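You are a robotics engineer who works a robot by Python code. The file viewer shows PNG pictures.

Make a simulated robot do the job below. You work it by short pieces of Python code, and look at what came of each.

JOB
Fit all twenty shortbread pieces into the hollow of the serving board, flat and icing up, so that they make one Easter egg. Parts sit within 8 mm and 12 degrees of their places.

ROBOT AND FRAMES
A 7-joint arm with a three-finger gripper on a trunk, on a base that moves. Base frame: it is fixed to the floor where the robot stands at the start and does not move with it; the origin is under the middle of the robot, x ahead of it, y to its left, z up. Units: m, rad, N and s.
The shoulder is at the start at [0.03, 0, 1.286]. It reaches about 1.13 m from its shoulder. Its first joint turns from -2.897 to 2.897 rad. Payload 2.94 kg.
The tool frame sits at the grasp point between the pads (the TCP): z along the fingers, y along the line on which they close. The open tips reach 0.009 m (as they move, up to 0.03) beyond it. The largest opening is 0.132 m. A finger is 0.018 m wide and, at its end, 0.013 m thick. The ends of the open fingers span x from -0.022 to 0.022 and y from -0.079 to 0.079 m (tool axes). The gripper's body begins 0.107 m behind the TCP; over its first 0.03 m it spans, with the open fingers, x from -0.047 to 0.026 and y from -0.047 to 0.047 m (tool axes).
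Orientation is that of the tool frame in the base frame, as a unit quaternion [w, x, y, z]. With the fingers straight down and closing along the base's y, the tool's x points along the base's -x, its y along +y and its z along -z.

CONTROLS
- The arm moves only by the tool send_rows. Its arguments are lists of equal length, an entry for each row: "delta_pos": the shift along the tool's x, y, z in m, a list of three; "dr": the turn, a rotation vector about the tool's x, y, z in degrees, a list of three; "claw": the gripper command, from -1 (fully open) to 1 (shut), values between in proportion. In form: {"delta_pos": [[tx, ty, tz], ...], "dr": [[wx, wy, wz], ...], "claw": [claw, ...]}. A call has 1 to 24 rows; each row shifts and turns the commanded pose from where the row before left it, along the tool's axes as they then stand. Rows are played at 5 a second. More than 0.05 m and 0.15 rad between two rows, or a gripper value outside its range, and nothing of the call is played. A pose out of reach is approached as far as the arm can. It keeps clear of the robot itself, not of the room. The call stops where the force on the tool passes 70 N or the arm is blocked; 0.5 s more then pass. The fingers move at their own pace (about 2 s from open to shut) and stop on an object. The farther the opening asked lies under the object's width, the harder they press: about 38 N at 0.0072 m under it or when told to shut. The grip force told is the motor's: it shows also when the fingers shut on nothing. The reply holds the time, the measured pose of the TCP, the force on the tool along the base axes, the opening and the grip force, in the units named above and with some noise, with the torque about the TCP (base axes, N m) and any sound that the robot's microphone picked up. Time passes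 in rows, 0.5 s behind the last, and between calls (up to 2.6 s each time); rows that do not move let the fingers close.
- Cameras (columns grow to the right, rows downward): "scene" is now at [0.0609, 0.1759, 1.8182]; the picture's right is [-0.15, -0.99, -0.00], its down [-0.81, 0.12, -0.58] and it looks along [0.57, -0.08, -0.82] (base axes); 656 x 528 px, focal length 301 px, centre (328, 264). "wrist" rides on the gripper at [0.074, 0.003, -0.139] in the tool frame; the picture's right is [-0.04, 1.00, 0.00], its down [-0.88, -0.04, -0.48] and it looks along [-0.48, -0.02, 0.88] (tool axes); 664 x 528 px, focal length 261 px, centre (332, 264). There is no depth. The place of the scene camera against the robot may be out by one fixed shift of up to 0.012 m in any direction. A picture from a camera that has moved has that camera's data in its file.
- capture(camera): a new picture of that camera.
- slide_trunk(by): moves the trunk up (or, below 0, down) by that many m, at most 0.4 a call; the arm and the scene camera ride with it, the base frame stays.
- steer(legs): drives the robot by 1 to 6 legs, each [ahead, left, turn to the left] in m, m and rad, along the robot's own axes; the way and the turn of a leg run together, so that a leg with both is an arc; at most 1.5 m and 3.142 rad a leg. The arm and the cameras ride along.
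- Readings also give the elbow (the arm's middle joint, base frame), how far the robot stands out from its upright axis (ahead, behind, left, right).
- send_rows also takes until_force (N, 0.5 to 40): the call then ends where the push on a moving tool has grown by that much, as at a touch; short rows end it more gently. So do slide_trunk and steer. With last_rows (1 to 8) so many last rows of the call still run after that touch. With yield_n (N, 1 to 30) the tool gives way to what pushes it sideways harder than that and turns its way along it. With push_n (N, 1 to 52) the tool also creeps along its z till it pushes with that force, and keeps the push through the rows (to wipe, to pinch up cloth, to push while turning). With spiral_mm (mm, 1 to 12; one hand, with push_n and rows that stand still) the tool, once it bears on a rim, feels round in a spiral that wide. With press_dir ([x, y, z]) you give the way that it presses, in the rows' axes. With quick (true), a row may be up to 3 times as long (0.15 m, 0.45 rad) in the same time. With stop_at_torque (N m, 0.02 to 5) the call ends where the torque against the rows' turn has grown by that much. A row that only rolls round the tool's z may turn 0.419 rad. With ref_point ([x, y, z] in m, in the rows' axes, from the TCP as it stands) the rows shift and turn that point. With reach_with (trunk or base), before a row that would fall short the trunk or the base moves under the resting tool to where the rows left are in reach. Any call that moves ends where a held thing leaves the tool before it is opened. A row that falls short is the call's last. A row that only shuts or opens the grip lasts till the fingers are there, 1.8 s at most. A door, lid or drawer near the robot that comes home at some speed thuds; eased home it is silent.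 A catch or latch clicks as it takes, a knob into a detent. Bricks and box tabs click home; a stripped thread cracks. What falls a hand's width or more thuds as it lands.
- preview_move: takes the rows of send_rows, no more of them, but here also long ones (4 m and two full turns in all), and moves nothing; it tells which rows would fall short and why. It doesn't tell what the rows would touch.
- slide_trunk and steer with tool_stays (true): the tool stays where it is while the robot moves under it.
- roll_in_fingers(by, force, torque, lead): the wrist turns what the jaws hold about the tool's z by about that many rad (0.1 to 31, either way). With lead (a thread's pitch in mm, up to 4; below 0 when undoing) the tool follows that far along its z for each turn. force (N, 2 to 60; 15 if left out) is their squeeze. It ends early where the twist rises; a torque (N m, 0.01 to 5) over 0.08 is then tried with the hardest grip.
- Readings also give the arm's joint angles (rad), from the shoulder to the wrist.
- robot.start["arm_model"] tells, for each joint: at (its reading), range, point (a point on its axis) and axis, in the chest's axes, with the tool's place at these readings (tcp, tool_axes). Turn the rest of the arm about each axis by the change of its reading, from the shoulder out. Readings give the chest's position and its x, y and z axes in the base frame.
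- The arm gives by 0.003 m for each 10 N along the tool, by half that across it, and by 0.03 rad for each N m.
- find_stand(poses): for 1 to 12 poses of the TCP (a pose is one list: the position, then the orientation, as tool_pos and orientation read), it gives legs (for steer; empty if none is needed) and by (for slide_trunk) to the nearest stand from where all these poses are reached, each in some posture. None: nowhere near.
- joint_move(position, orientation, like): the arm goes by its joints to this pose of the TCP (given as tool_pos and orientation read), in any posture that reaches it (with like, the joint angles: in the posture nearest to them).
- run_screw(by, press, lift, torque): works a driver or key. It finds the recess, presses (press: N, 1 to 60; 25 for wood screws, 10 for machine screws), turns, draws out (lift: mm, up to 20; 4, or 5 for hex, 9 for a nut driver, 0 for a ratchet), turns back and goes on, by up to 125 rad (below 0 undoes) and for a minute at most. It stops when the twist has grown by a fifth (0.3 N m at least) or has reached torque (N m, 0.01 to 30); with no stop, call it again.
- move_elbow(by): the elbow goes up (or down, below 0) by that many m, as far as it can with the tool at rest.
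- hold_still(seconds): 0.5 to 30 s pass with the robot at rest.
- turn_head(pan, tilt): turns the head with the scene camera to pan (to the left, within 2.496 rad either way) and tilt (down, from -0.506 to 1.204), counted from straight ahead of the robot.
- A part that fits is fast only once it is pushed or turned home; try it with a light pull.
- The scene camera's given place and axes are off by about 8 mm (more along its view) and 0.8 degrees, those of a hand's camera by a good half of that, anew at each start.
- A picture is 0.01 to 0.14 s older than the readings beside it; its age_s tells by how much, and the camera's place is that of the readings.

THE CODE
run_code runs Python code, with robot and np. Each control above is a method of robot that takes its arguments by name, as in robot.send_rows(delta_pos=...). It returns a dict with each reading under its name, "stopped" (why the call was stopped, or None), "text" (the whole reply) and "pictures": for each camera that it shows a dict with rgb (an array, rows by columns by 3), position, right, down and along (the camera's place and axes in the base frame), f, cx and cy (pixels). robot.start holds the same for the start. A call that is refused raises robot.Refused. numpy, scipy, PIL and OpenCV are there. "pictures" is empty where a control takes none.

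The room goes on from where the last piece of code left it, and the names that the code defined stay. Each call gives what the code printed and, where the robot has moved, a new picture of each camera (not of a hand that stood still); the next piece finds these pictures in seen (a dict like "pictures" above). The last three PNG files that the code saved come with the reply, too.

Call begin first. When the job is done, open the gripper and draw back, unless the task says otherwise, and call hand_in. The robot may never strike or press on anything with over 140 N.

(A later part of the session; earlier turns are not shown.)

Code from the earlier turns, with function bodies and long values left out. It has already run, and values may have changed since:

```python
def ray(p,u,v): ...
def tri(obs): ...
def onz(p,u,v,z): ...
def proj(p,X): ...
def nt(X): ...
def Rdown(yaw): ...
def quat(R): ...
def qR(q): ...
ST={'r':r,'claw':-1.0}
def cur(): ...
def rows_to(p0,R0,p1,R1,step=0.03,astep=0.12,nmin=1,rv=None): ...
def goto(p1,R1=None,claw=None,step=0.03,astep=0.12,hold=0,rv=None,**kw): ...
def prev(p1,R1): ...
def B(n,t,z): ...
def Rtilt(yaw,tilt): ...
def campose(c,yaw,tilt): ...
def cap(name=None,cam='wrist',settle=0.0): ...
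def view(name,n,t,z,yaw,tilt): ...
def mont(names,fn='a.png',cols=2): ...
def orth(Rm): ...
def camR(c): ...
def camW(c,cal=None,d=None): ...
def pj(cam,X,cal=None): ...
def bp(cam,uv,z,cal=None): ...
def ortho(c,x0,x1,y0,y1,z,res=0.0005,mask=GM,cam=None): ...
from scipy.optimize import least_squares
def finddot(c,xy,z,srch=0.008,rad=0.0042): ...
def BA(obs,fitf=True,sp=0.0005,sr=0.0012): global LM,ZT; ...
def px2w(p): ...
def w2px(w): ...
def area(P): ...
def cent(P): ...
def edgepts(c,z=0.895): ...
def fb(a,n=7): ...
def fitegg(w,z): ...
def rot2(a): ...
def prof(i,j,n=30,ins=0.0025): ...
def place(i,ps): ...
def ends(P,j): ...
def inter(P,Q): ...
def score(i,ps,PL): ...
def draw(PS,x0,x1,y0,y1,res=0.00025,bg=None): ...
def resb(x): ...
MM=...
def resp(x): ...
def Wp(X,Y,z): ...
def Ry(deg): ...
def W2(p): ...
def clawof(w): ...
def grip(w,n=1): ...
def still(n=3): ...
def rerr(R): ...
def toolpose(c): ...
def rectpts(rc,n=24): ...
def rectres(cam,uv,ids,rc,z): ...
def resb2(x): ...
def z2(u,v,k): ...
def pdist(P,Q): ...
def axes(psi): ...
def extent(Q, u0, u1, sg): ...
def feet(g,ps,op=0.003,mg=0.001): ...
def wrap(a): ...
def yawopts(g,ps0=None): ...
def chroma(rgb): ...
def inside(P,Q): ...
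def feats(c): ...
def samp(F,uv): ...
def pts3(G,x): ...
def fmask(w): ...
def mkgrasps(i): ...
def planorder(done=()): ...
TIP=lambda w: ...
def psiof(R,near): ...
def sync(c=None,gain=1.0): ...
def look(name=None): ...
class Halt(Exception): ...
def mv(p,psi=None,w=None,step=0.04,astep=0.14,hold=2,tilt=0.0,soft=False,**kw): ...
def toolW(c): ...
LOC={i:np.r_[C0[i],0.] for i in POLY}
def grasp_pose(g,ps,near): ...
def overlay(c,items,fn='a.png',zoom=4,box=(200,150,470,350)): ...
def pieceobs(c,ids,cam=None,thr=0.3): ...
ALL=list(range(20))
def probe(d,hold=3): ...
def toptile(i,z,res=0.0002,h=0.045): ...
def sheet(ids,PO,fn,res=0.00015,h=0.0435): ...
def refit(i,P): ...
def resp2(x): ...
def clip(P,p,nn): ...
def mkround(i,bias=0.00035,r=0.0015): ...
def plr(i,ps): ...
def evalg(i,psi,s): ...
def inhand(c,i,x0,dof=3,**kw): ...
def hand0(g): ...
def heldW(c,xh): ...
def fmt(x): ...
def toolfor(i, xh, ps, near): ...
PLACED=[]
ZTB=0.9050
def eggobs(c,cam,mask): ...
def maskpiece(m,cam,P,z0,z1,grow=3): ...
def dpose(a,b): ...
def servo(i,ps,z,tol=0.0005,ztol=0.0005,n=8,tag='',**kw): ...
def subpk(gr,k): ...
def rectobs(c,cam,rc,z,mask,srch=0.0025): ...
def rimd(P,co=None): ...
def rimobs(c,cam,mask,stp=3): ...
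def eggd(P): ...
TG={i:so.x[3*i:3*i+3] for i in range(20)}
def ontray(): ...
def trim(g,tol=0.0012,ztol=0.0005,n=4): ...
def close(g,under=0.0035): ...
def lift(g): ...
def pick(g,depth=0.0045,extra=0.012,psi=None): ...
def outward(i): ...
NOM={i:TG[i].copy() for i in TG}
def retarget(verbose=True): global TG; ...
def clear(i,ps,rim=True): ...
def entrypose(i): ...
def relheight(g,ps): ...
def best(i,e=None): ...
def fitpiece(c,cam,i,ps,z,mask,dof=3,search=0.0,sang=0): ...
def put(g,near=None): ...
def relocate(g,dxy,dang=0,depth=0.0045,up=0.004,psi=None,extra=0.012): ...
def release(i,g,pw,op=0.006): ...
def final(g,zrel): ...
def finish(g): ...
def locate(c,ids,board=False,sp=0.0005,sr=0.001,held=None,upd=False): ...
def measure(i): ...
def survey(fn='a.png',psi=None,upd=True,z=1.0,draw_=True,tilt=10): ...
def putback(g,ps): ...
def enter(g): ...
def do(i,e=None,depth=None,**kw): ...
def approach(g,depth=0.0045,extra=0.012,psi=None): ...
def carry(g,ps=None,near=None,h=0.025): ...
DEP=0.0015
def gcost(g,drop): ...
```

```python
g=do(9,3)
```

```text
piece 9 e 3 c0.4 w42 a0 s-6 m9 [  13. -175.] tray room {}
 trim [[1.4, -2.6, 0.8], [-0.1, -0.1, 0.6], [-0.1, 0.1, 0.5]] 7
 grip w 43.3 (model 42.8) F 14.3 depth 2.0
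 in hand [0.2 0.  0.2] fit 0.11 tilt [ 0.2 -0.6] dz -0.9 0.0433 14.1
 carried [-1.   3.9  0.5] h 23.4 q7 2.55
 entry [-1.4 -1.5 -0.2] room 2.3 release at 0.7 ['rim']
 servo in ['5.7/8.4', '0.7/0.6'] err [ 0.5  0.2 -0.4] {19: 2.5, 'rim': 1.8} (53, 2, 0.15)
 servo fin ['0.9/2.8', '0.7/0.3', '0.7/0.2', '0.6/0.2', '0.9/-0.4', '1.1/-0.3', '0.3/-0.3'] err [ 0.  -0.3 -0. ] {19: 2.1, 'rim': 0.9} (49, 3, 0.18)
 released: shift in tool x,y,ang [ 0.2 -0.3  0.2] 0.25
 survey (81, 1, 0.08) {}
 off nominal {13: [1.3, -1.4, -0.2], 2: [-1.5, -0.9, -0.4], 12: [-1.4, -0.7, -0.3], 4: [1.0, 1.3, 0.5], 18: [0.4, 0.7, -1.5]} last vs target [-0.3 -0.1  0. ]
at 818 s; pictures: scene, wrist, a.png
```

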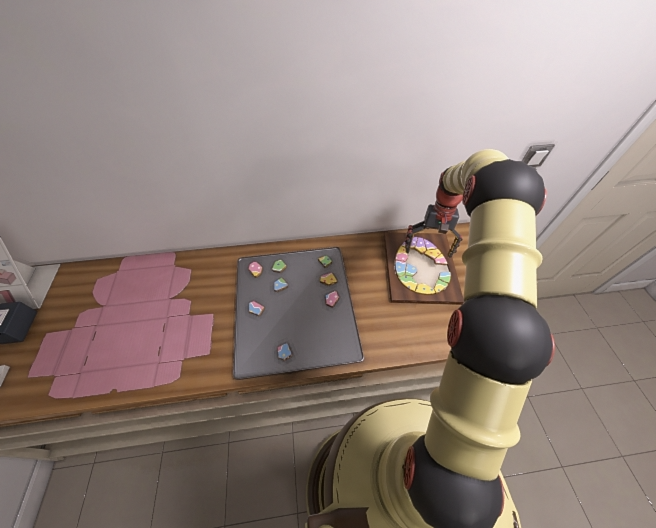

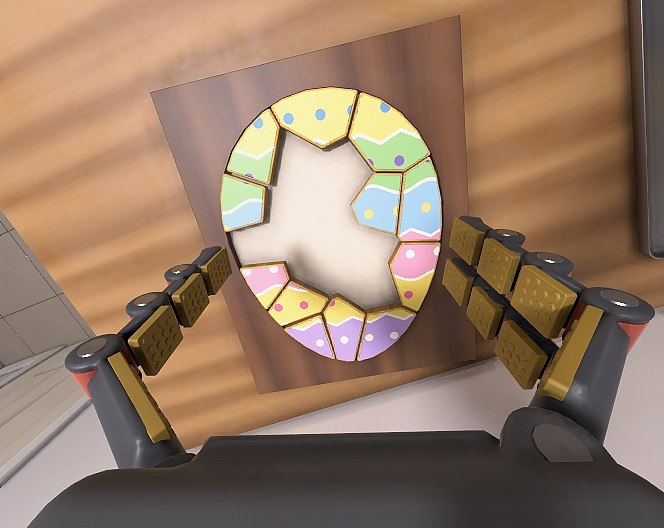

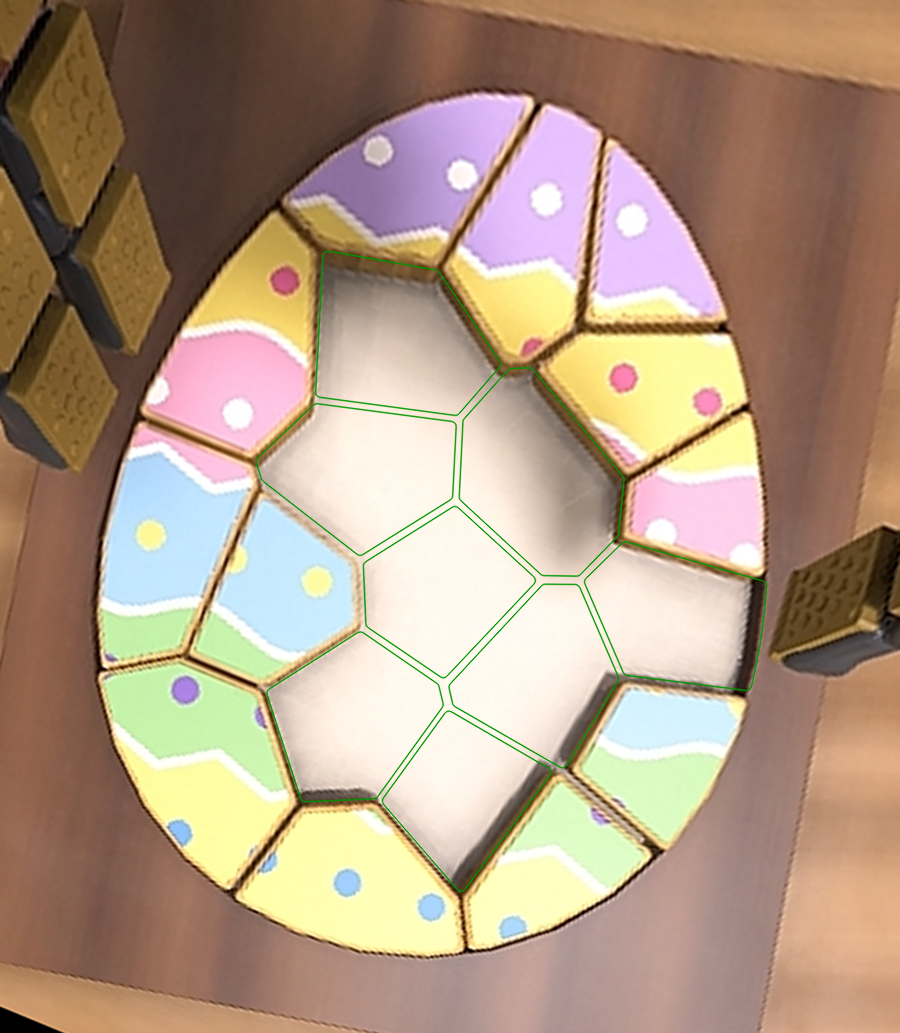

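```python
g=do(8);retarget()
```

```text
piece 8 e 4 c0.1 w49 a0 s0 m8 [-1. 24.] tray room {}
 trim [[1.7, 0.3, -1.8], [-0.3, -0.3, 0.4]] 3
 grip w 50.9 (model 49.9) F 20.1 depth 1.9
 in hand [-0.3  0.1  0.3] fit 0.13 tilt [-1. -0.] dz -0.2 0.0509 19.4
 carried [-0.8 -2.1 -0.2] h 28.3 q7 -0.93
 entry [-1.4  0.1 -0.1] room 2.0 release at 6.0 [13, 'rim', 9]
 servo in ['2.4/13.3', '0.3/-0.9'] err [ 0.1 -0.3 -0. ] {13: 1.8, 9: 2.3, 'rim': 2.0} (42, 0, 0.12)
 servo fin ['2.0/1.8', '0.8/-0.7', '0.5/0.1'] err [0.1 0.4 0.2] {13: 2.5, 9: 1.4, 'rim': 0.6} (38, 0, 0.13)
 released: shift in tool x,y,ang [-0.4 -0.3 -0.7] 0.21
 survey (69, 0, 0.13) {}
 off nominal {13: [1.3, -1.4, -0.1], 2: [-1.5, -0.9, -0.4], 12: [-1.4, -0.7, -0.4], 4: [0.9, 1.4, 0.3], 18: [0.4, 0.8, -1.5]} last vs target [ 0.3  0.9 -0.4]
 seams {0: 1.7, 1: 1.6, 3: 1.6, 5: 2.0, 7: 1.5, 11: 1.5, 17: 1.9} rim {}
at 851 s; pictures: scene, wrist, a.png
```

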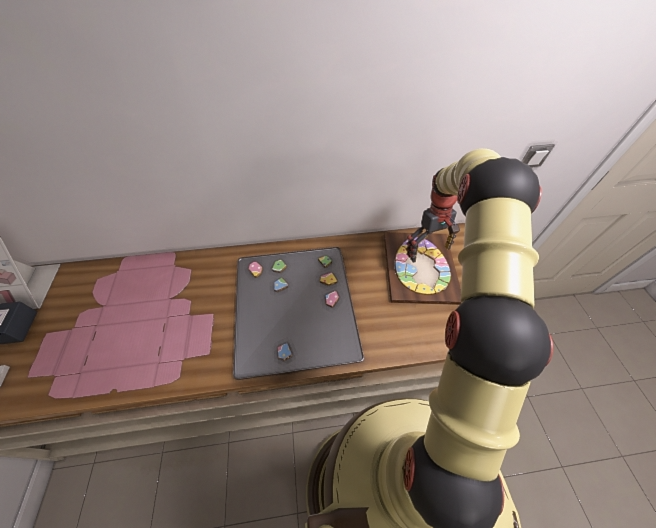

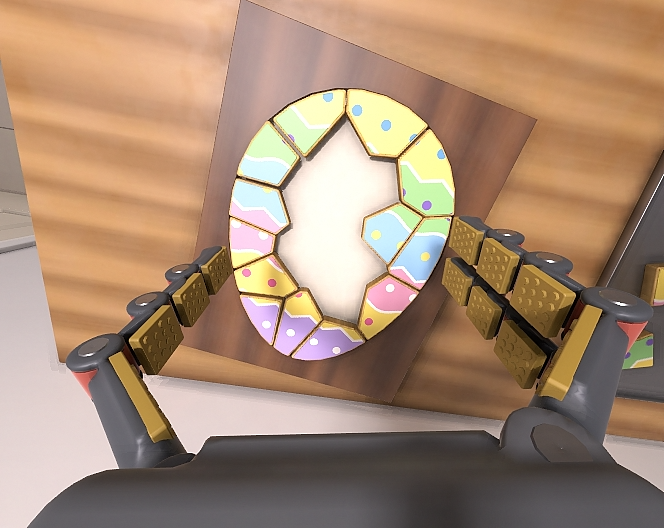

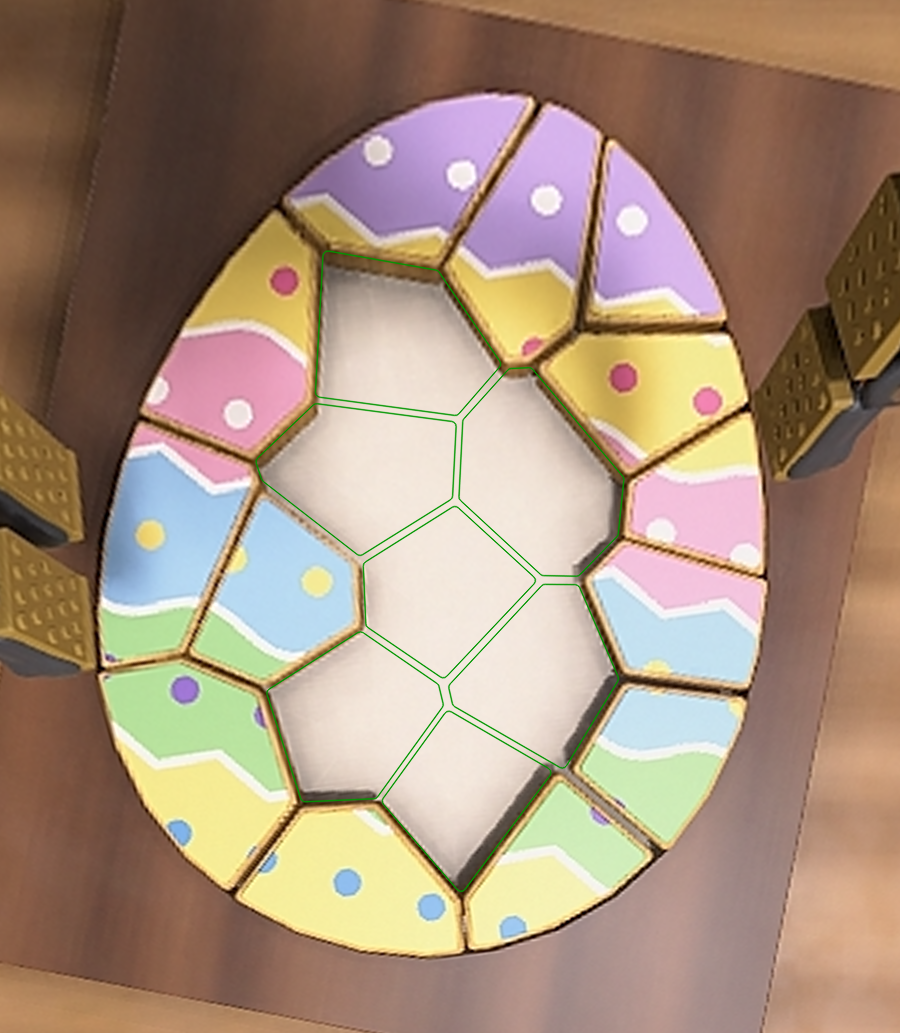

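```python
def retarget(verbose=True,nxt=None,snug=0.0005):
    global TG
    free=[i for i in ALL if i not in PLACED]
    def full(x):
        Ps=np.array([LOC[i] if i in PLACED else np.zeros(3) for i in ALL]);Ps[free]=x[:-1].reshape(-1,3);return Ps
    def res(x):
        Ps=full(x);o=[]
        for a,b in MM:
            if a[0] in PLACED and b[0] in PLACED: continue
            g=x[-1];sg=0.0005
            if len(free)>1 and nxt in (a[0],b[0]) and (a[0] in PLACED or b[0] in PLACED): g=snug;sg=0.0003
            p,q=ends(place(a[0],Ps[a[0]]),a[1]);c,d=ends(place(b[0],Ps[b[0]]),b[1])
            u=(q-p)+(c-d);u/=np.linalg.norm(u);nn=np.array([u[1],-u[0]])
            o+=[((d-p)@nn-g)/sg,((c-q)@nn-g)/sg,((d+c-p-q)@u/2)/0.003]
        for i in free: o+=list(dpose(Ps[i],NOM[i])/[0.004,0.004,0.03])
        return np.r_[o,(x[-1]-0.0013)/0.001]
    so=least_squares(res,np.r_[np.array([TG[i] for i in free]).ravel(),0.0012],x_scale=1e-3);Ps=full(so.x)
    TG={i:(TG[i] if i in PLACED else Ps[i]) for i in ALL}
    if verbose: print(' seams',{i:round(float(min(pdist(plr(i,Ps[i]),plr(k,Ps[k])) for k in ALL if k!=i))*1e3,1) for i in free})
def do(i,e=None,depth=None,**kw):
    retarget(True,i);g=best(i,e);ST['g']=g;pick(g,DEP if depth is None else depth,**kw);put(g);survey();return g
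DEP=0.0012
g=do(7)
```

```text
seams {0: 1.5, 1: 1.5, 3: 1.5, 5: 2.0, 7: 1.1, 11: 1.6, 17: 1.9}
piece 7 e 0 c0.0 w51 a0 s0 m11 [  57. -145.] tray room {}
 trim [[-0.9, -1.5, 1.8], [-0.8, -0.6, -0.8], [0.5, 0.3, 0.2]] 3
 grip w 51.6 (model 51.2) F 19.8 depth 1.4
 in hand [-0.6 -0.1  0.1] fit 0.11 tilt [-0.   0.4] dz -0.3 0.0516 20.1
 carried [-0.7  3.5  0. ] h 21.8 q7 2.17
 entry [ 0.3 -1.4 -0.3] room 1.8 release at 5.6 [6, 18, 16]
 servo in ['5.1/6.8', '0.4/2.1', '0.5/0.7'] err [-0.1 -0.4 -0.2] {16: 1.6, 6: 2.8, 18: 2.2} (52, 0, 0.2)
 servo fin ['3.1/1.0', '0.7/0.8', '0.8/0.5', '0.8/0.5', '0.7/-0.7', '0.2/0.0'] err [ 0.1  0.2 -0. ] {16: 1.5, 6: 1.1, 18: 1.1} (50, 0, 0.24)
 released: shift in tool x,y,ang [-0.  -0.3  0. ] 0.2
 survey (77, 0, 0.1) {}
 off nominal {13: [1.3, -1.4, -0.2], 2: [-1.5, -0.9, -0.4], 12: [-1.4, -0.7, -0.3], 4: [0.9, 1.4, 0.4], 18: [0.4, 0.8, -1.5], 7: [-0.6, 1.7, -0.4]} last vs target [-0.3  0.1 -0. ]
at 893 s; pictures: scene, wrist, a.png
```

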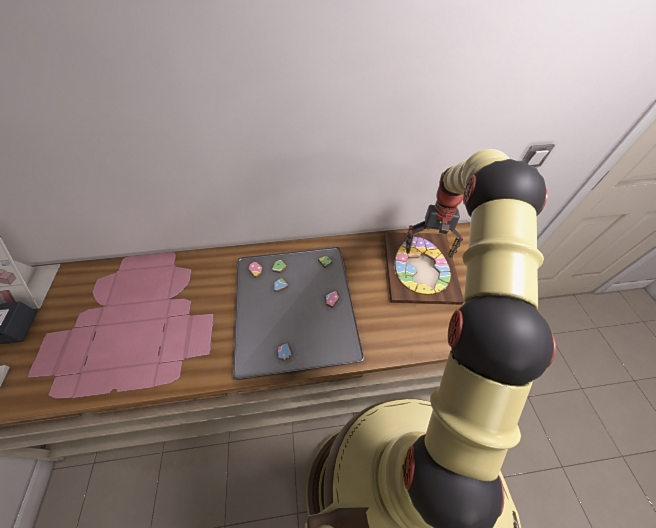

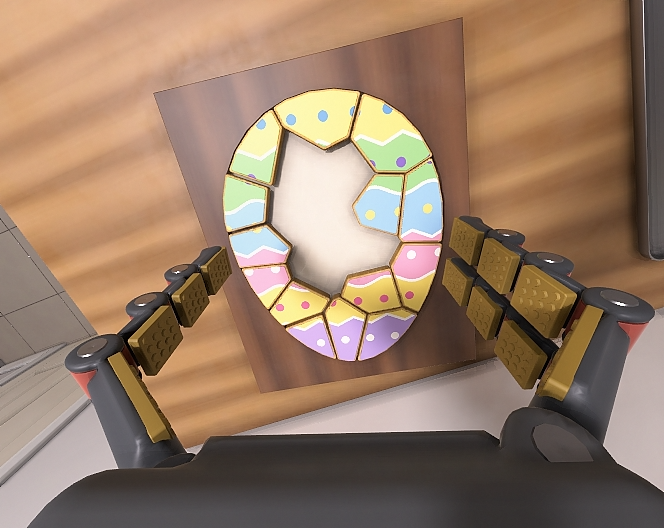

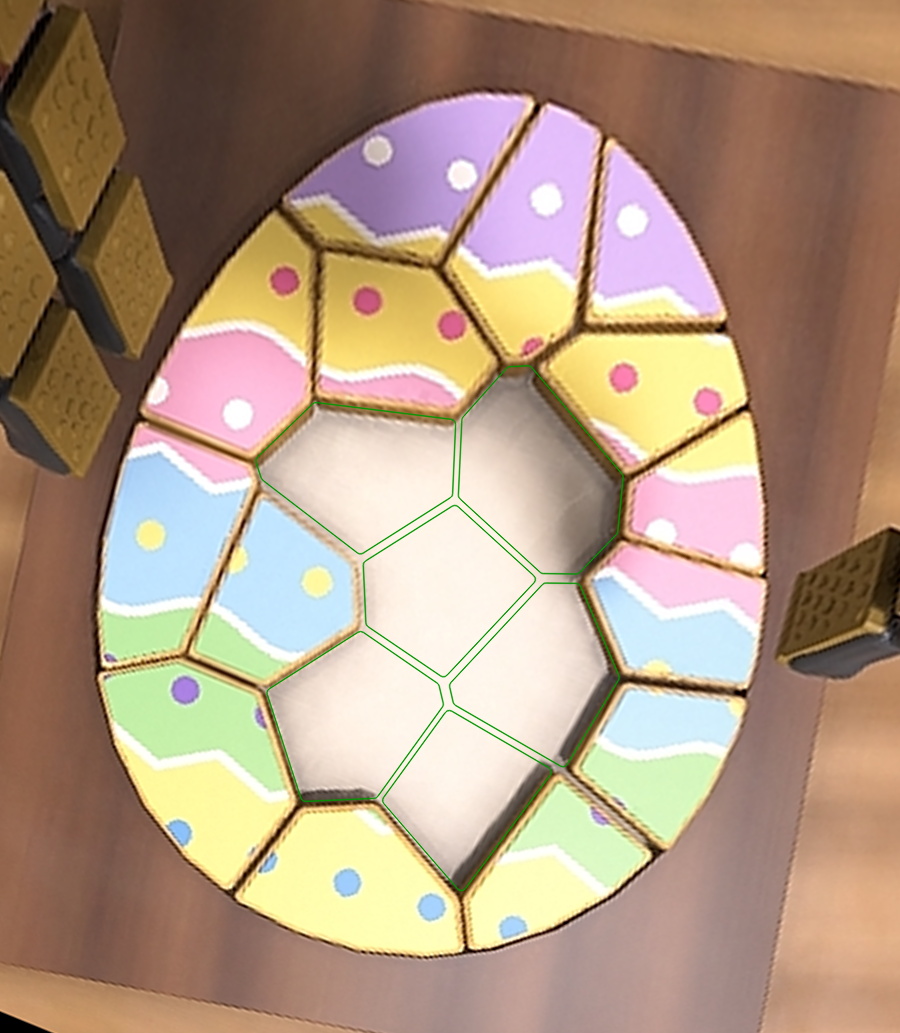

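```python
g=do(11)
```

```text
seams {0: 1.6, 1: 1.5, 3: 1.5, 5: 2.1, 11: 0.9, 17: 1.7}
piece 11 e 5 c0.0 w45 a0 s0 m13 [ -2. 122.] tray room {}
 trim [[-0.7, 0.3, -1.9], [-0.7, -0.5, -0.4]] 3
 grip w 46.0 (model 45.9) F 15.9 depth 0.8
 in hand [-0.5 -0.2 -0.1] fit 0.22 tilt [-0.5 -1. ] dz -1.1 0.046 16.4
 carried [ 0.8 -0.9  0.2] h 28.0 q7 -2.52
 entry [ 2.1 -0.7 -0.5] room 2.6 release at 5.0 [10, 16, 7]
 servo in ['1.5/13.0', '0.7/-0.2'] err [0.2 0.6 0.1] {10: 3.3, 15: 3.1, 16: 2.6, 7: 1.9} (58, 0, 0.2)
 servo fin ['3.5/0.3', '0.8/0.2', '0.8/0.2', '0.8/0.0', '0.8/0.0', '0.7/0.0', '0.7/-0.0', '0.6/0.1'] err [0.4 0.4 0.3] {10: 2.4, 15: 1.4, 16: 0.8, 7: 1.4} (56, 0, 0.29)
 released: shift in tool x,y,ang [-0.4  0.1  0.1] 0.27
 survey (71, 0, 0.14) {}
 off nominal {13: [1.3, -1.4, -0.1], 2: [-1.5, -0.9, -0.4], 12: [-1.4, -0.7, -0.4], 4: [0.8, 1.3, -0.0], 18: [0.4, 0.9, -1.5], 7: [-0.6, 1.7, -0.3]} last vs target [-0.   0.   0.3]
at 932 s; pictures: scene, wrist, a.png
```

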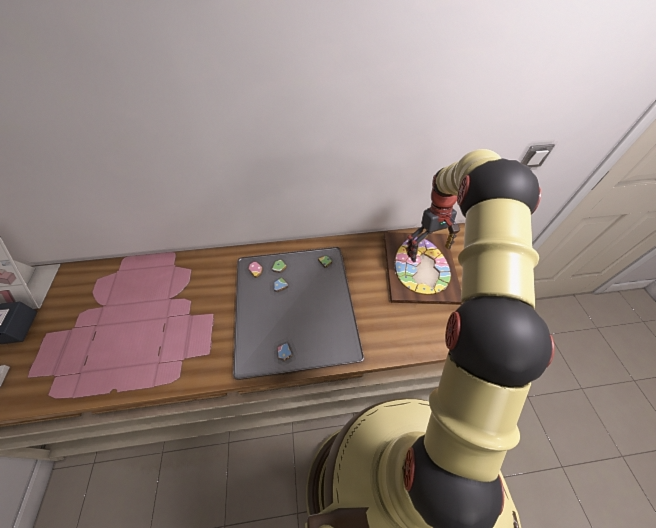

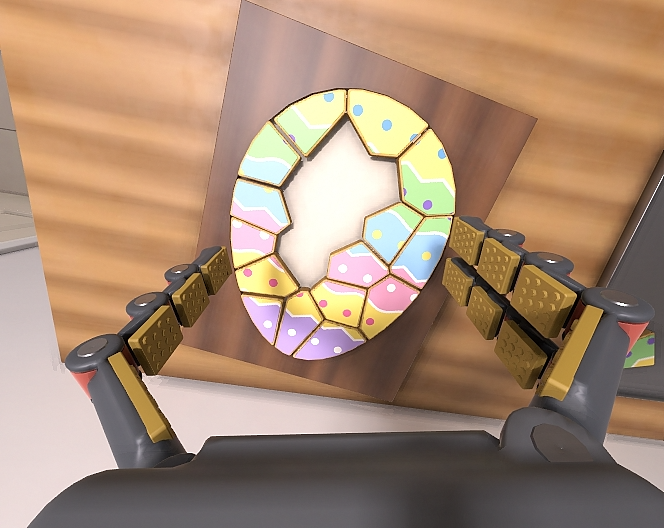

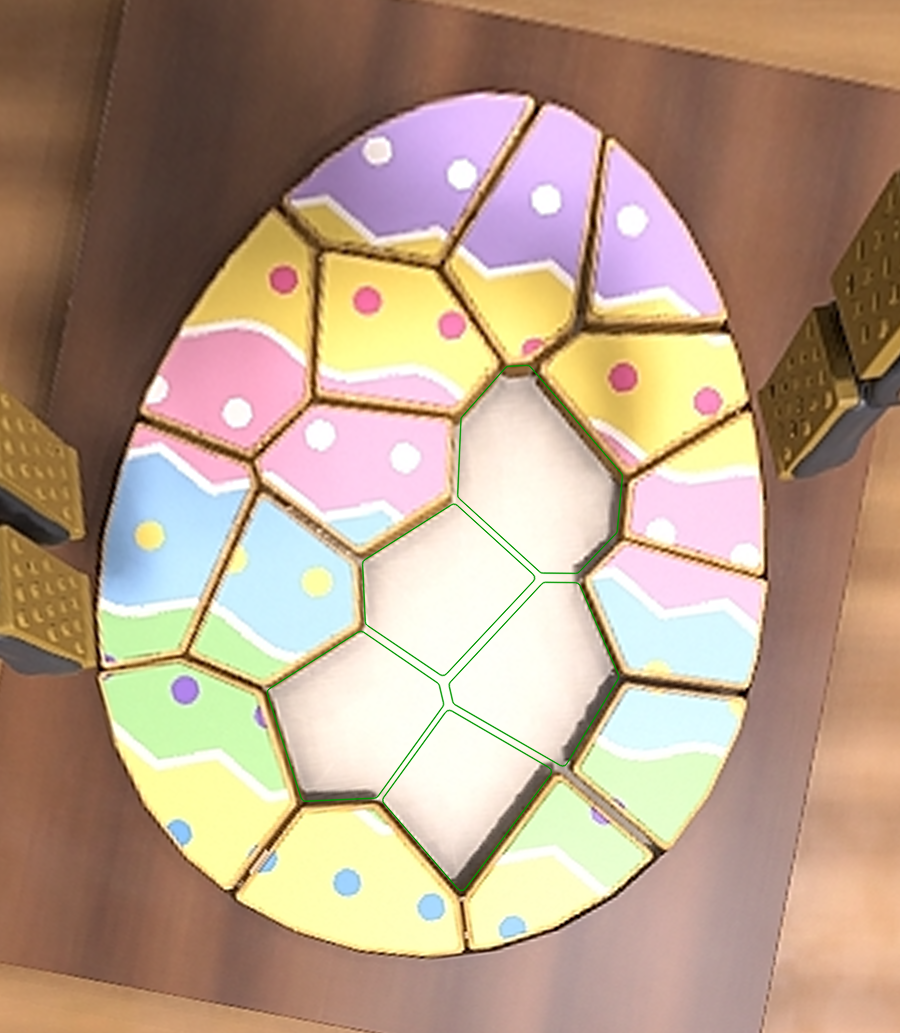

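```python
def do(i,e=None,depth=None,snug=0.0007,**kw):
    retarget(True,i,snug);g=best(i,e);ST['g']=g;pick(g,DEP if depth is None else depth,**kw);put(g);survey();return g
DEP=0.0015
g=do(0)
```

```text
seams {0: 1.1, 1: 1.4, 3: 1.5, 5: 2.0, 17: 1.7}
piece 0 e 1 c0.5 w41 a0 s2 m13 [  29. -140.] tray room {}
 trim [[0.5, 0.8, -0.7], [0.1, 0.4, -0.3]] 3
 grip w 42.2 (model 41.9) F 16.9 depth 1.2
 in hand [ 0.2 -0.2  0.2] fit 0.14 tilt [-0.7 -0.2] dz -1.1 0.0422 16.3
 carried [ 0.2 -0.1  0.2] h 24.7 q7 1.97
 entry [-0.3 -0.8 -1.5] room 2.1 release at 5.4 [19, 9, 11]
 servo in ['1.4/9.7', '0.4/0.7'] err [-0.3  0.2 -0.2] {19: 2.4, 18: 2.1, 9: 2.9, 8: 2.6, 7: 2.5, 11: 1.8} (70, 0, 0.21)
 servo fin ['1.1/-0.7', '0.8/-0.7', '1.1/0.1', '0.9/-0.2', '0.9/0.7', '0.6/0.5'] err [-0.3 -0.4  0.1] {19: 1.6, 18: 2.1, 9: 2.3, 8: 2.2, 7: 2.5, 11: 2.0} (69, 0, 0.16)
 released: shift in tool x,y,ang [-0.1  0.9 -0.7] 0.24
 survey (80, 0, 0.1) {}
 off nominal {13: [1.3, -1.4, -0.2], 2: [-1.5, -0.9, -0.4], 12: [-1.4, -0.7, -0.4], 4: [0.9, 1.3, 0.3], 18: [0.4, 0.8, -1.5], 7: [-0.6, 1.7, -0.3]} last vs target [ 0.3  0.1 -0.6]
at 972 s; pictures: scene, wrist, a.png
```

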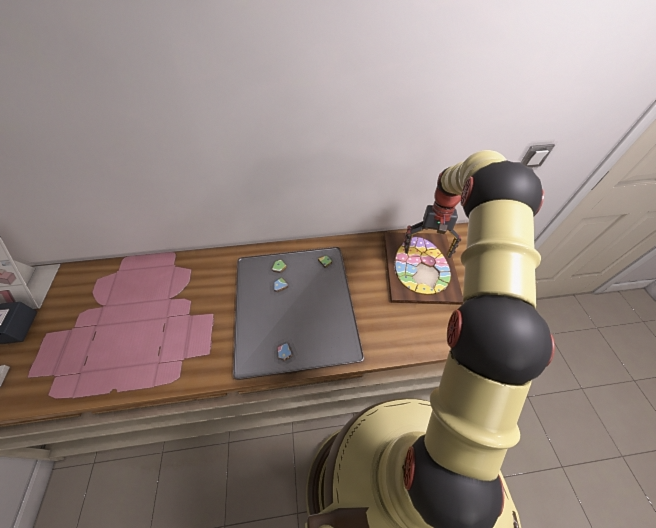

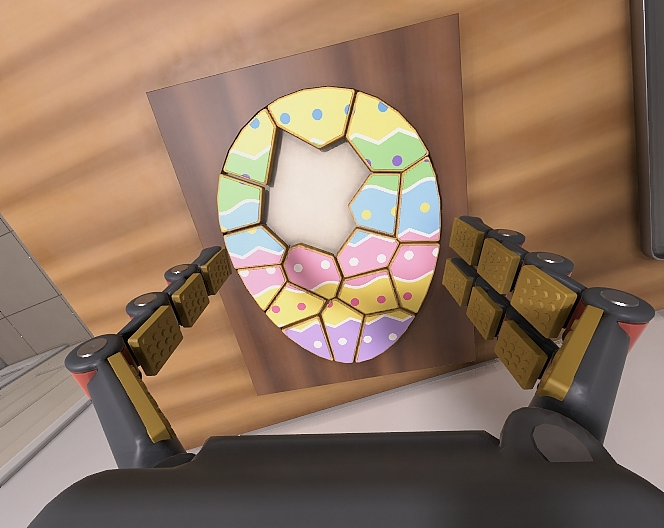

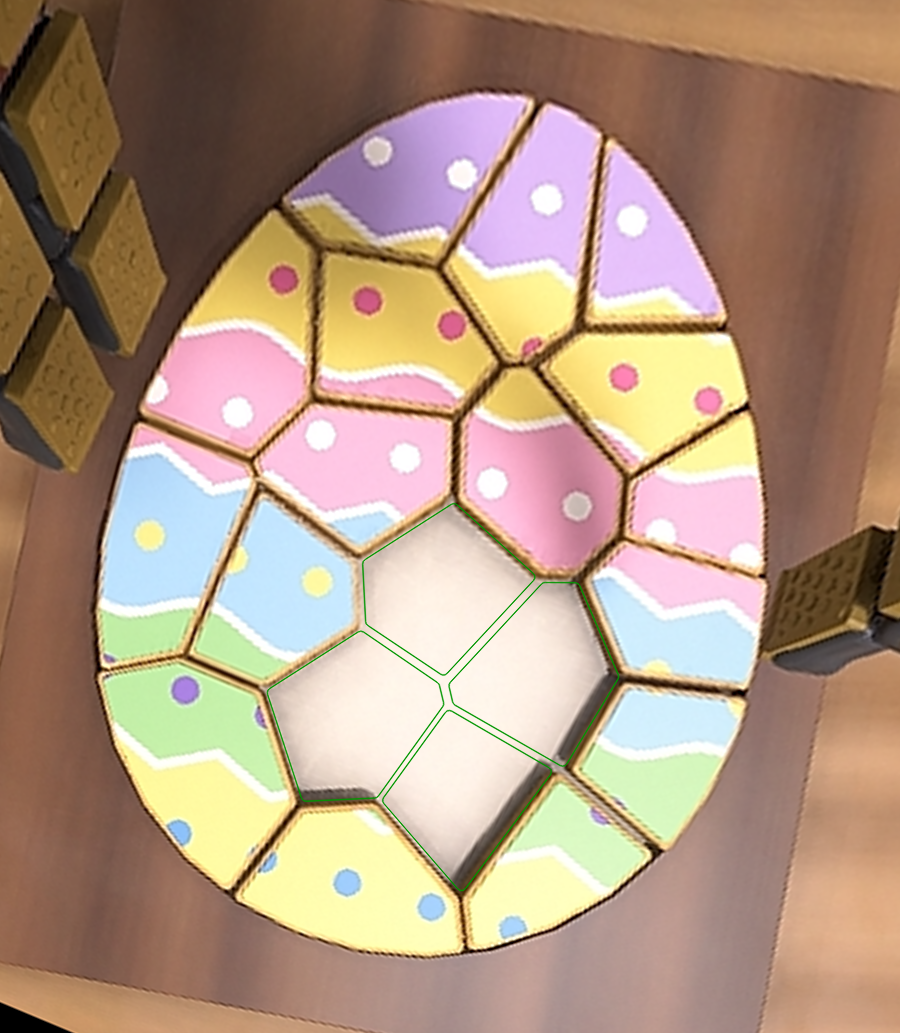

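```python
g=do(1,snug=0.0005)
```

```text
seams {1: 1.0, 3: 1.7, 5: 2.0, 17: 1.6}
piece 1 e 1 c0.0 w51 a0 s0 m15 [  68. -124.] tray room {}
 trim [[0.8, -0.9, -1.1], [-0.8, 0.3, -0.0]] 2
 grip w 52.3 (model 51.8) F 19.6 depth 1.5
 in hand [ 0.4 -0.  -0.4] fit 0.11 tilt [-0.3  0.7] dz -0.4 0.0523 19.8
 carried [0.6 2.8 0. ] h 25.3 q7 1.74
 entry [ 1.3  0.3 -0.3] room 1.9 release at 5.7 [10, 14, 12]
 servo in ['2.7/10.3', '0.7/1.5', '1.0/0.6', '0.5/0.6'] err [-0.2 -0.4  0.2] {10: 2.0, 14: 2.1, 12: 1.6} (48, 0, 0.16)
 servo fin ['1.8/0.4', '0.7/0.5', '0.7/0.4', '0.7/0.4', '0.4/-0.6', '0.6/-0.5', '0.5/-0.5'] err [ 0.1 -0.5  0. ] {10: 1.9, 14: 0.9, 12: 1.2} (48, 0, 0.18)
 released: shift in tool x,y,ang [-0.6 -0.6  0.1] 0.14
 survey (79, 0, 0.12) {12: ('moved', [-0.0, -0.6, 0.4], 0.15)}
 off nominal {13: [1.3, -1.4, -0.1], 2: [-1.6, -0.9, -0.4], 12: [-1.4, -1.3, 0.0], 4: [1.0, 1.2, 0.3], 18: [0.4, 0.7, -1.6], 7: [-0.6, 1.8, -0.3], 1: [-1.6, -2.0, 0.0]} last vs target [ 0.2 -1.4  0.2]
at 1018 s; pictures: scene, wrist, a.png
```

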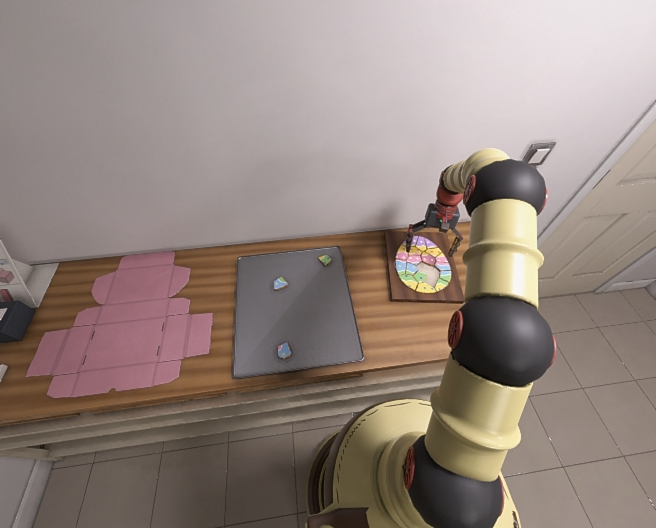

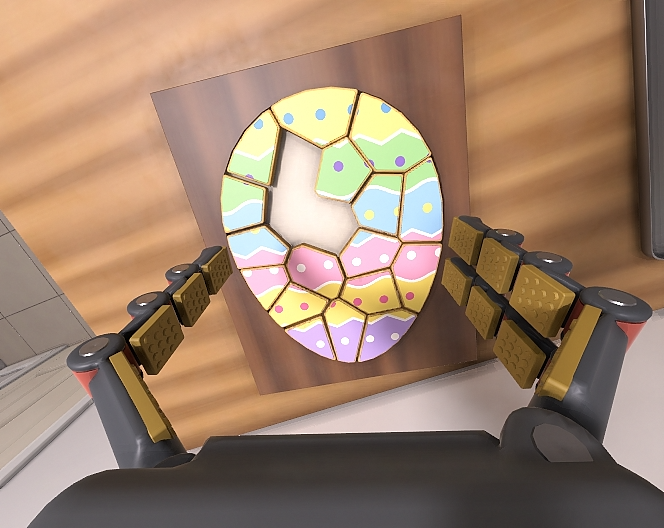

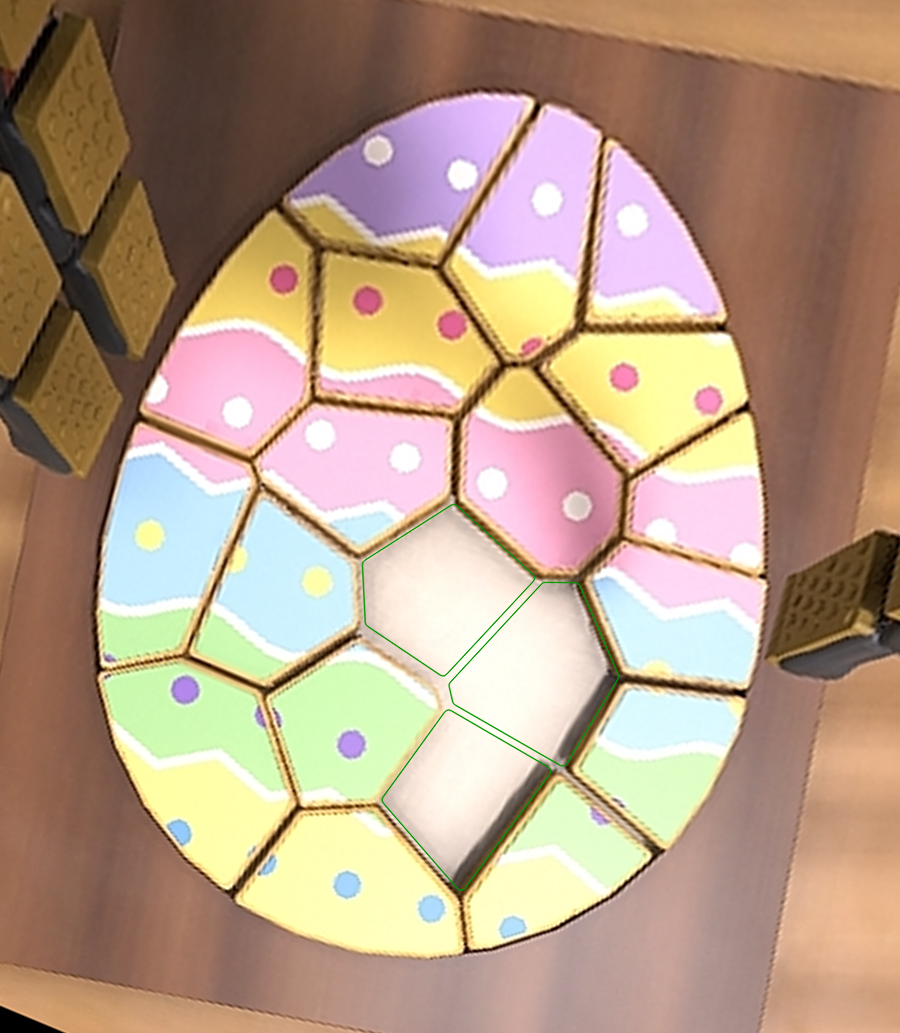

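```python
g=do(3,snug=0.0007)
```

```text
seams {3: 1.2, 5: 1.8, 17: 1.6}
piece 3 e 2 c0.6 w44 a0 s4 m10 [-74.  41.] tray room {}
 trim [[-0.1, 0.6, 1.1], [-1.0, 0.6, 1.2], [0.1, 0.4, 0.1]] 1
 grip w 44.7 (model 44.5) F 14.8 depth 1.6
 in hand [0.1 0.1 0.2] fit 0.12 tilt [0.8 0. ] dz -1.0 0.0447 15.2
 carried [-0.1 -1.3 -0.1] h 22.1 q7 -1.20
 entry [ 0.3  0.4 -0.3] room 1.2 release at 5.8 [2, 12, 1, 13, 2]
 servo in ['1.8/7.0', '1.0/0.9', '0.3/0.8'] err [-0.1  0.1 -0.3] {2: 1.3, 12: 1.6, 1: 1.0} (61, 0, 0.17)
 servo fin ['0.5/1.2', '0.6/0.3', '0.6/0.3', '1.3/0.3', '0.7/-0.6', '0.8/0.4', '0.7/-0.7', '0.7/-0.6', '0.3/0.5'] err [ 0.2 -0.  -0.4] {2: 1.1, 12: 1.4, 1: 1.4} (62, 0, 0.1)
 released: shift in tool x,y,ang [-0.  -0.3 -1.1] 0.1
 survey (70, 0, 0.14) {4: ('moved', [-0.2, 0.0, -0.8], 0.4), 8: 'not matched'}
 off nominal {13: [1.3, -1.5, -0.1], 2: [-1.5, -1.0, -0.3], 12: [-1.4, -1.3, 0.0], 4: [0.8, 1.3, -0.5], 18: [0.4, 0.8, -1.5], 7: [-0.6, 1.7, -0.4], 1: [-1.8, -1.8, -0.3], 3: [-1.0, -1.2, -1.6]} last vs target [ 0.5  0.2 -1.5]
at 1060 s; pictures: scene, wrist, a.png
```

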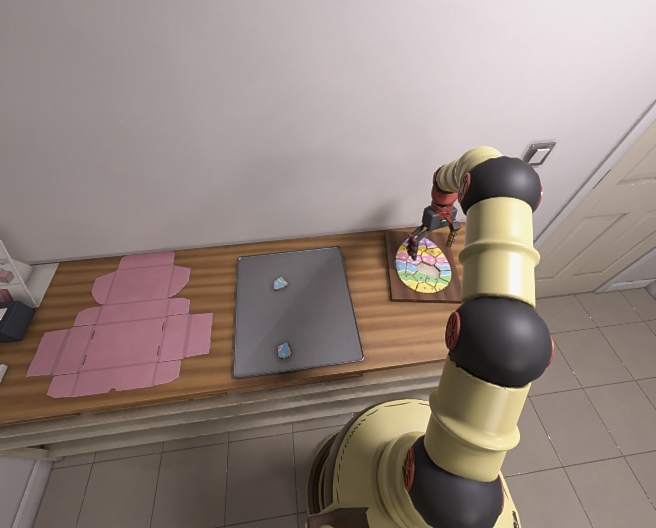

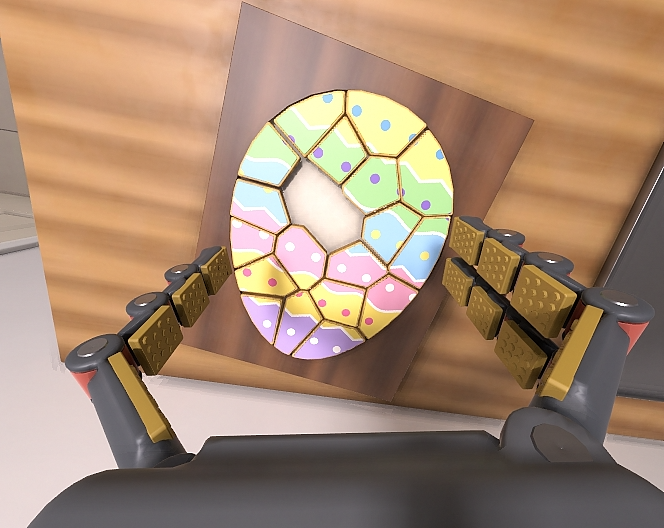

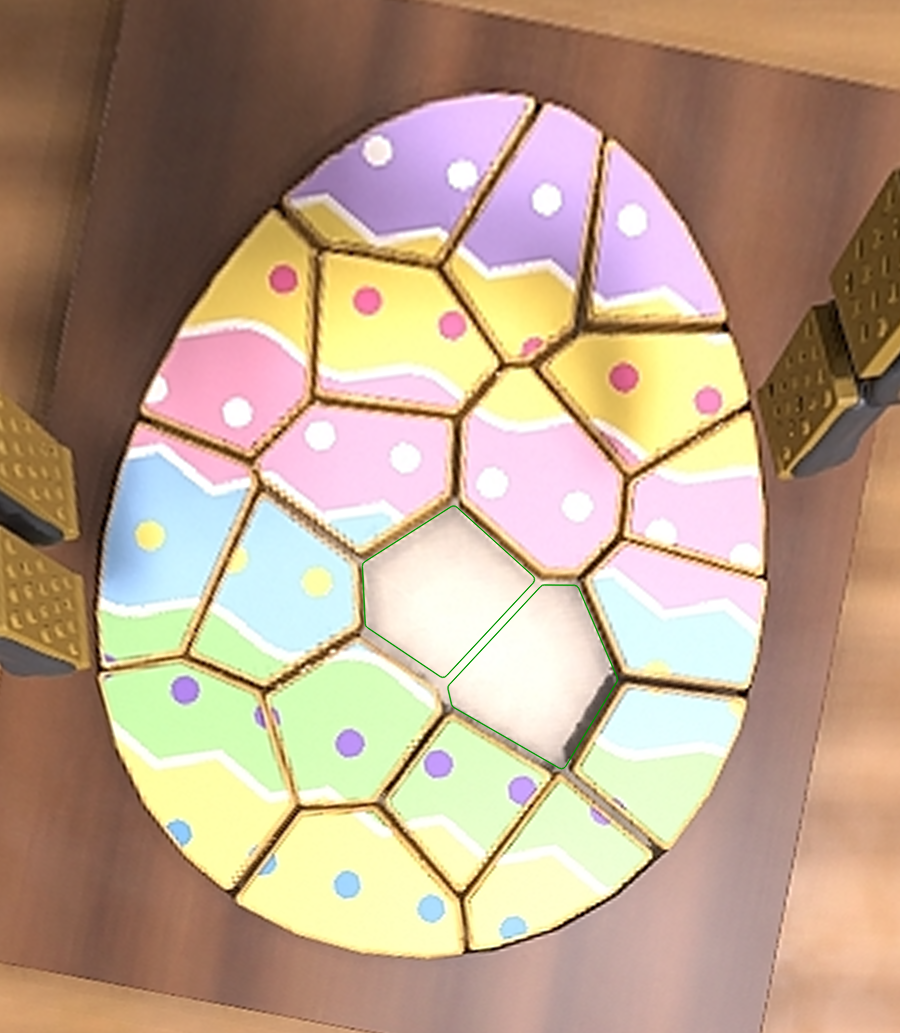

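```python
g=do(17,snug=0.0006)
```

```text
seams {5: 2.3, 17: 0.6}
piece 17 e 0 c0.2 w51 a0 s0 m8 [61.  3.] tray room {}
 trim [[-0.0, -0.5, -2.7], [0.2, -0.3, -1.8], [-0.8, -1.0, -0.1], [-0.5, 0.1, -0.4]] 2
 grip w 52.2 (model 51.3) F 19.1 depth 1.1
 in hand [ 0.1 -0.  -0.2] fit 0.08 tilt [0.  0.1] dz -0.9 0.0522 19.2
 carried [ 0.2  3.  -0.2] h 27.6 q7 -0.48
 entry [ 1.7 -1.  -0.2] room 2.4 release at 5.3 [10, 11, 1, 8, 0]
 servo in ['4.2/12.5', '1.2/0.9', '1.1/0.0', '0.3/-0.1'] err [-0.2 -0.2  0. ] {10: 2.1, 11: 3.8, 0: 2.9, 1: 3.6} (60, 0, 0.13)
  slipped in hand? [-3.5 -5.1  0.8] 0.38
Traceback (most recent call last):
  File "code46", line 8, in put
    def put(g,near=None): carry(g,near=near);finish(g)
                                             ~~~~~~^^^
  File "code48", line 17, in finish
    def finish(g): final(g,enter(g))
                           ~~~~~^^^
  File "code51", line 19, in enter
    c,pw,zw=measure(i);print('  touch at %.1f'%((zw-ZTB)*1e3),fmt(dpose(pw,pe)),{k:round(float(v)*1e3,1) for k,v in clear(i,pw).items()})
            ~~~~~~~^^^
  File "code49", line 32, in measure
    if d>2: raise Halt('slip')
            ^^^^^^^^^^^^^^^^^^
Halt: slip
at 1088 s; pictures: scene, wrist
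```

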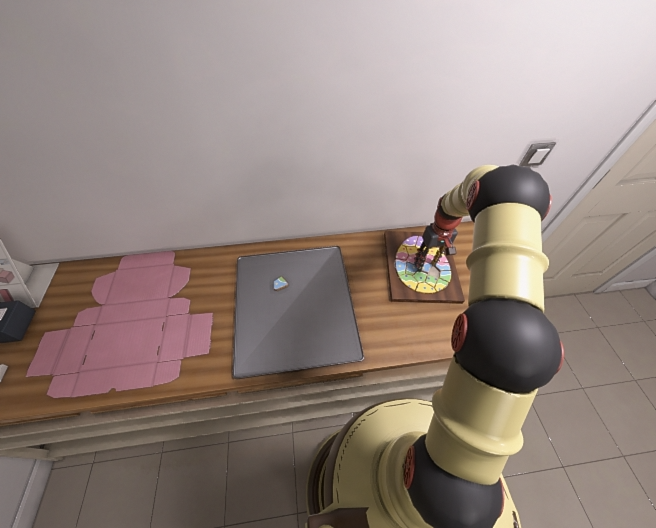

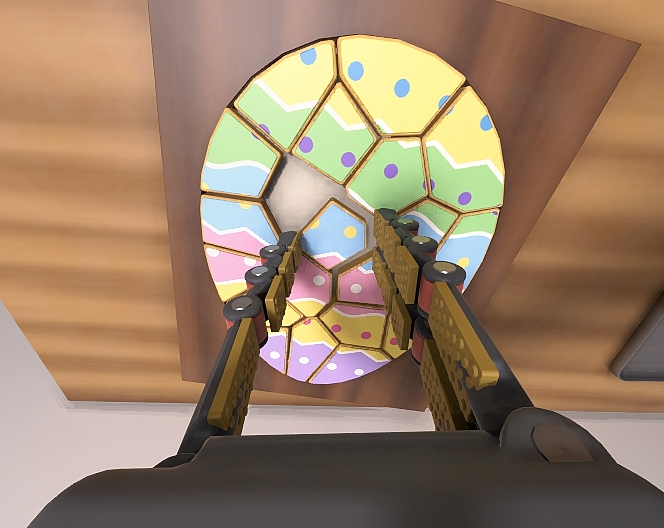

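```python
print(ST['r']['text']);g=ST['g']
c=look();pt,Rt=locate(c,PLACED,board=True);print(pt,c['locinfo'],{i:fmt(dpose(o[0],LOC[i])).tolist() for i,o in c['ob'].items() if np.abs(fmt(dpose(o[0],LOC[i]))).max()>0.4})
print('tip over pieces',(pt[2]-TIP(0.05)-0.9080)*1e3)
f_=fitpiece(c,camW(c),17,TG[17]+[0.005,-0.003,0],ZTB,c['mask'],search=0.006,sang=5);print(fmt(dpose(f_[0],TG[17])),f_[1:],clear(17,f_[0][:3]))
f6=fitpiece(c,camW(c),17,f_[0][:3],ZTB,c['mask'],dof=6);print((f6[0][3]-ZTB)*1e3,np.degrees(f6[0][4:]),f6[1])
overlay(c,[(plr(17,f_[0][:3]),ZTB-0.001,(255,0,0)),(plr(17,TG[17]),ZTB-0.001,(0,160,0))],zoom=6,box=(240,130,430,300));
```

```text
time_s: 1087.5
tool_pos: [0.9834, -0.1673, 0.9391]
orientation: [-0.001, -0.213, 0.977, 0.002]
contact_force: [-0.3, 0.4, -0.5]
mean force: [-0.16, 0.31, 0.23]
wrist_torque: [-0.01, 0.01, -0.01]
grip_width: 0.0482
gripper_force: 0.0
joint angles: [0.428, 0.677, 0.548, 1.189, 0.005, 0.726, -0.494]
elbow: [0.6726, -0.1525, 1.4923]
joints allow a turn about the tool's z of: [3.491, -2.443]
trunk travel left (down, up): [-0.346, 0.194]
robot x, y, heading: [0.282, -0.1373, 0.365]
stands out: [0.711, 0.291, 0.271, 0.34]
chest position: [0.2869, -0.1382, 1.2807]
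chest axes: [[0.9335, 0.3585, -0.0057], [-0.3585, 0.9335, 0.0014], [0.0058, 0.0007, 1.0]]
head pan, tilt: [-0.15, 0.949]
[0.51700276 0.85291124 0.93929569] ([1, 2, 3, 6, 7, 8, 12, 13, 14, 18], 59, 0, 0.17) {}
tip over pieces 2.595685337560605
[ 8.3 -1.4  1.1] (0.13285306496444413, np.float64(0.9852695942190106)) {0: np.float64(-0.0016976444589382744)}
-0.642027961979208 [-0.42961653  0.38753764] 0.1280769418696299
at 1088 s; pictures: a.png
```

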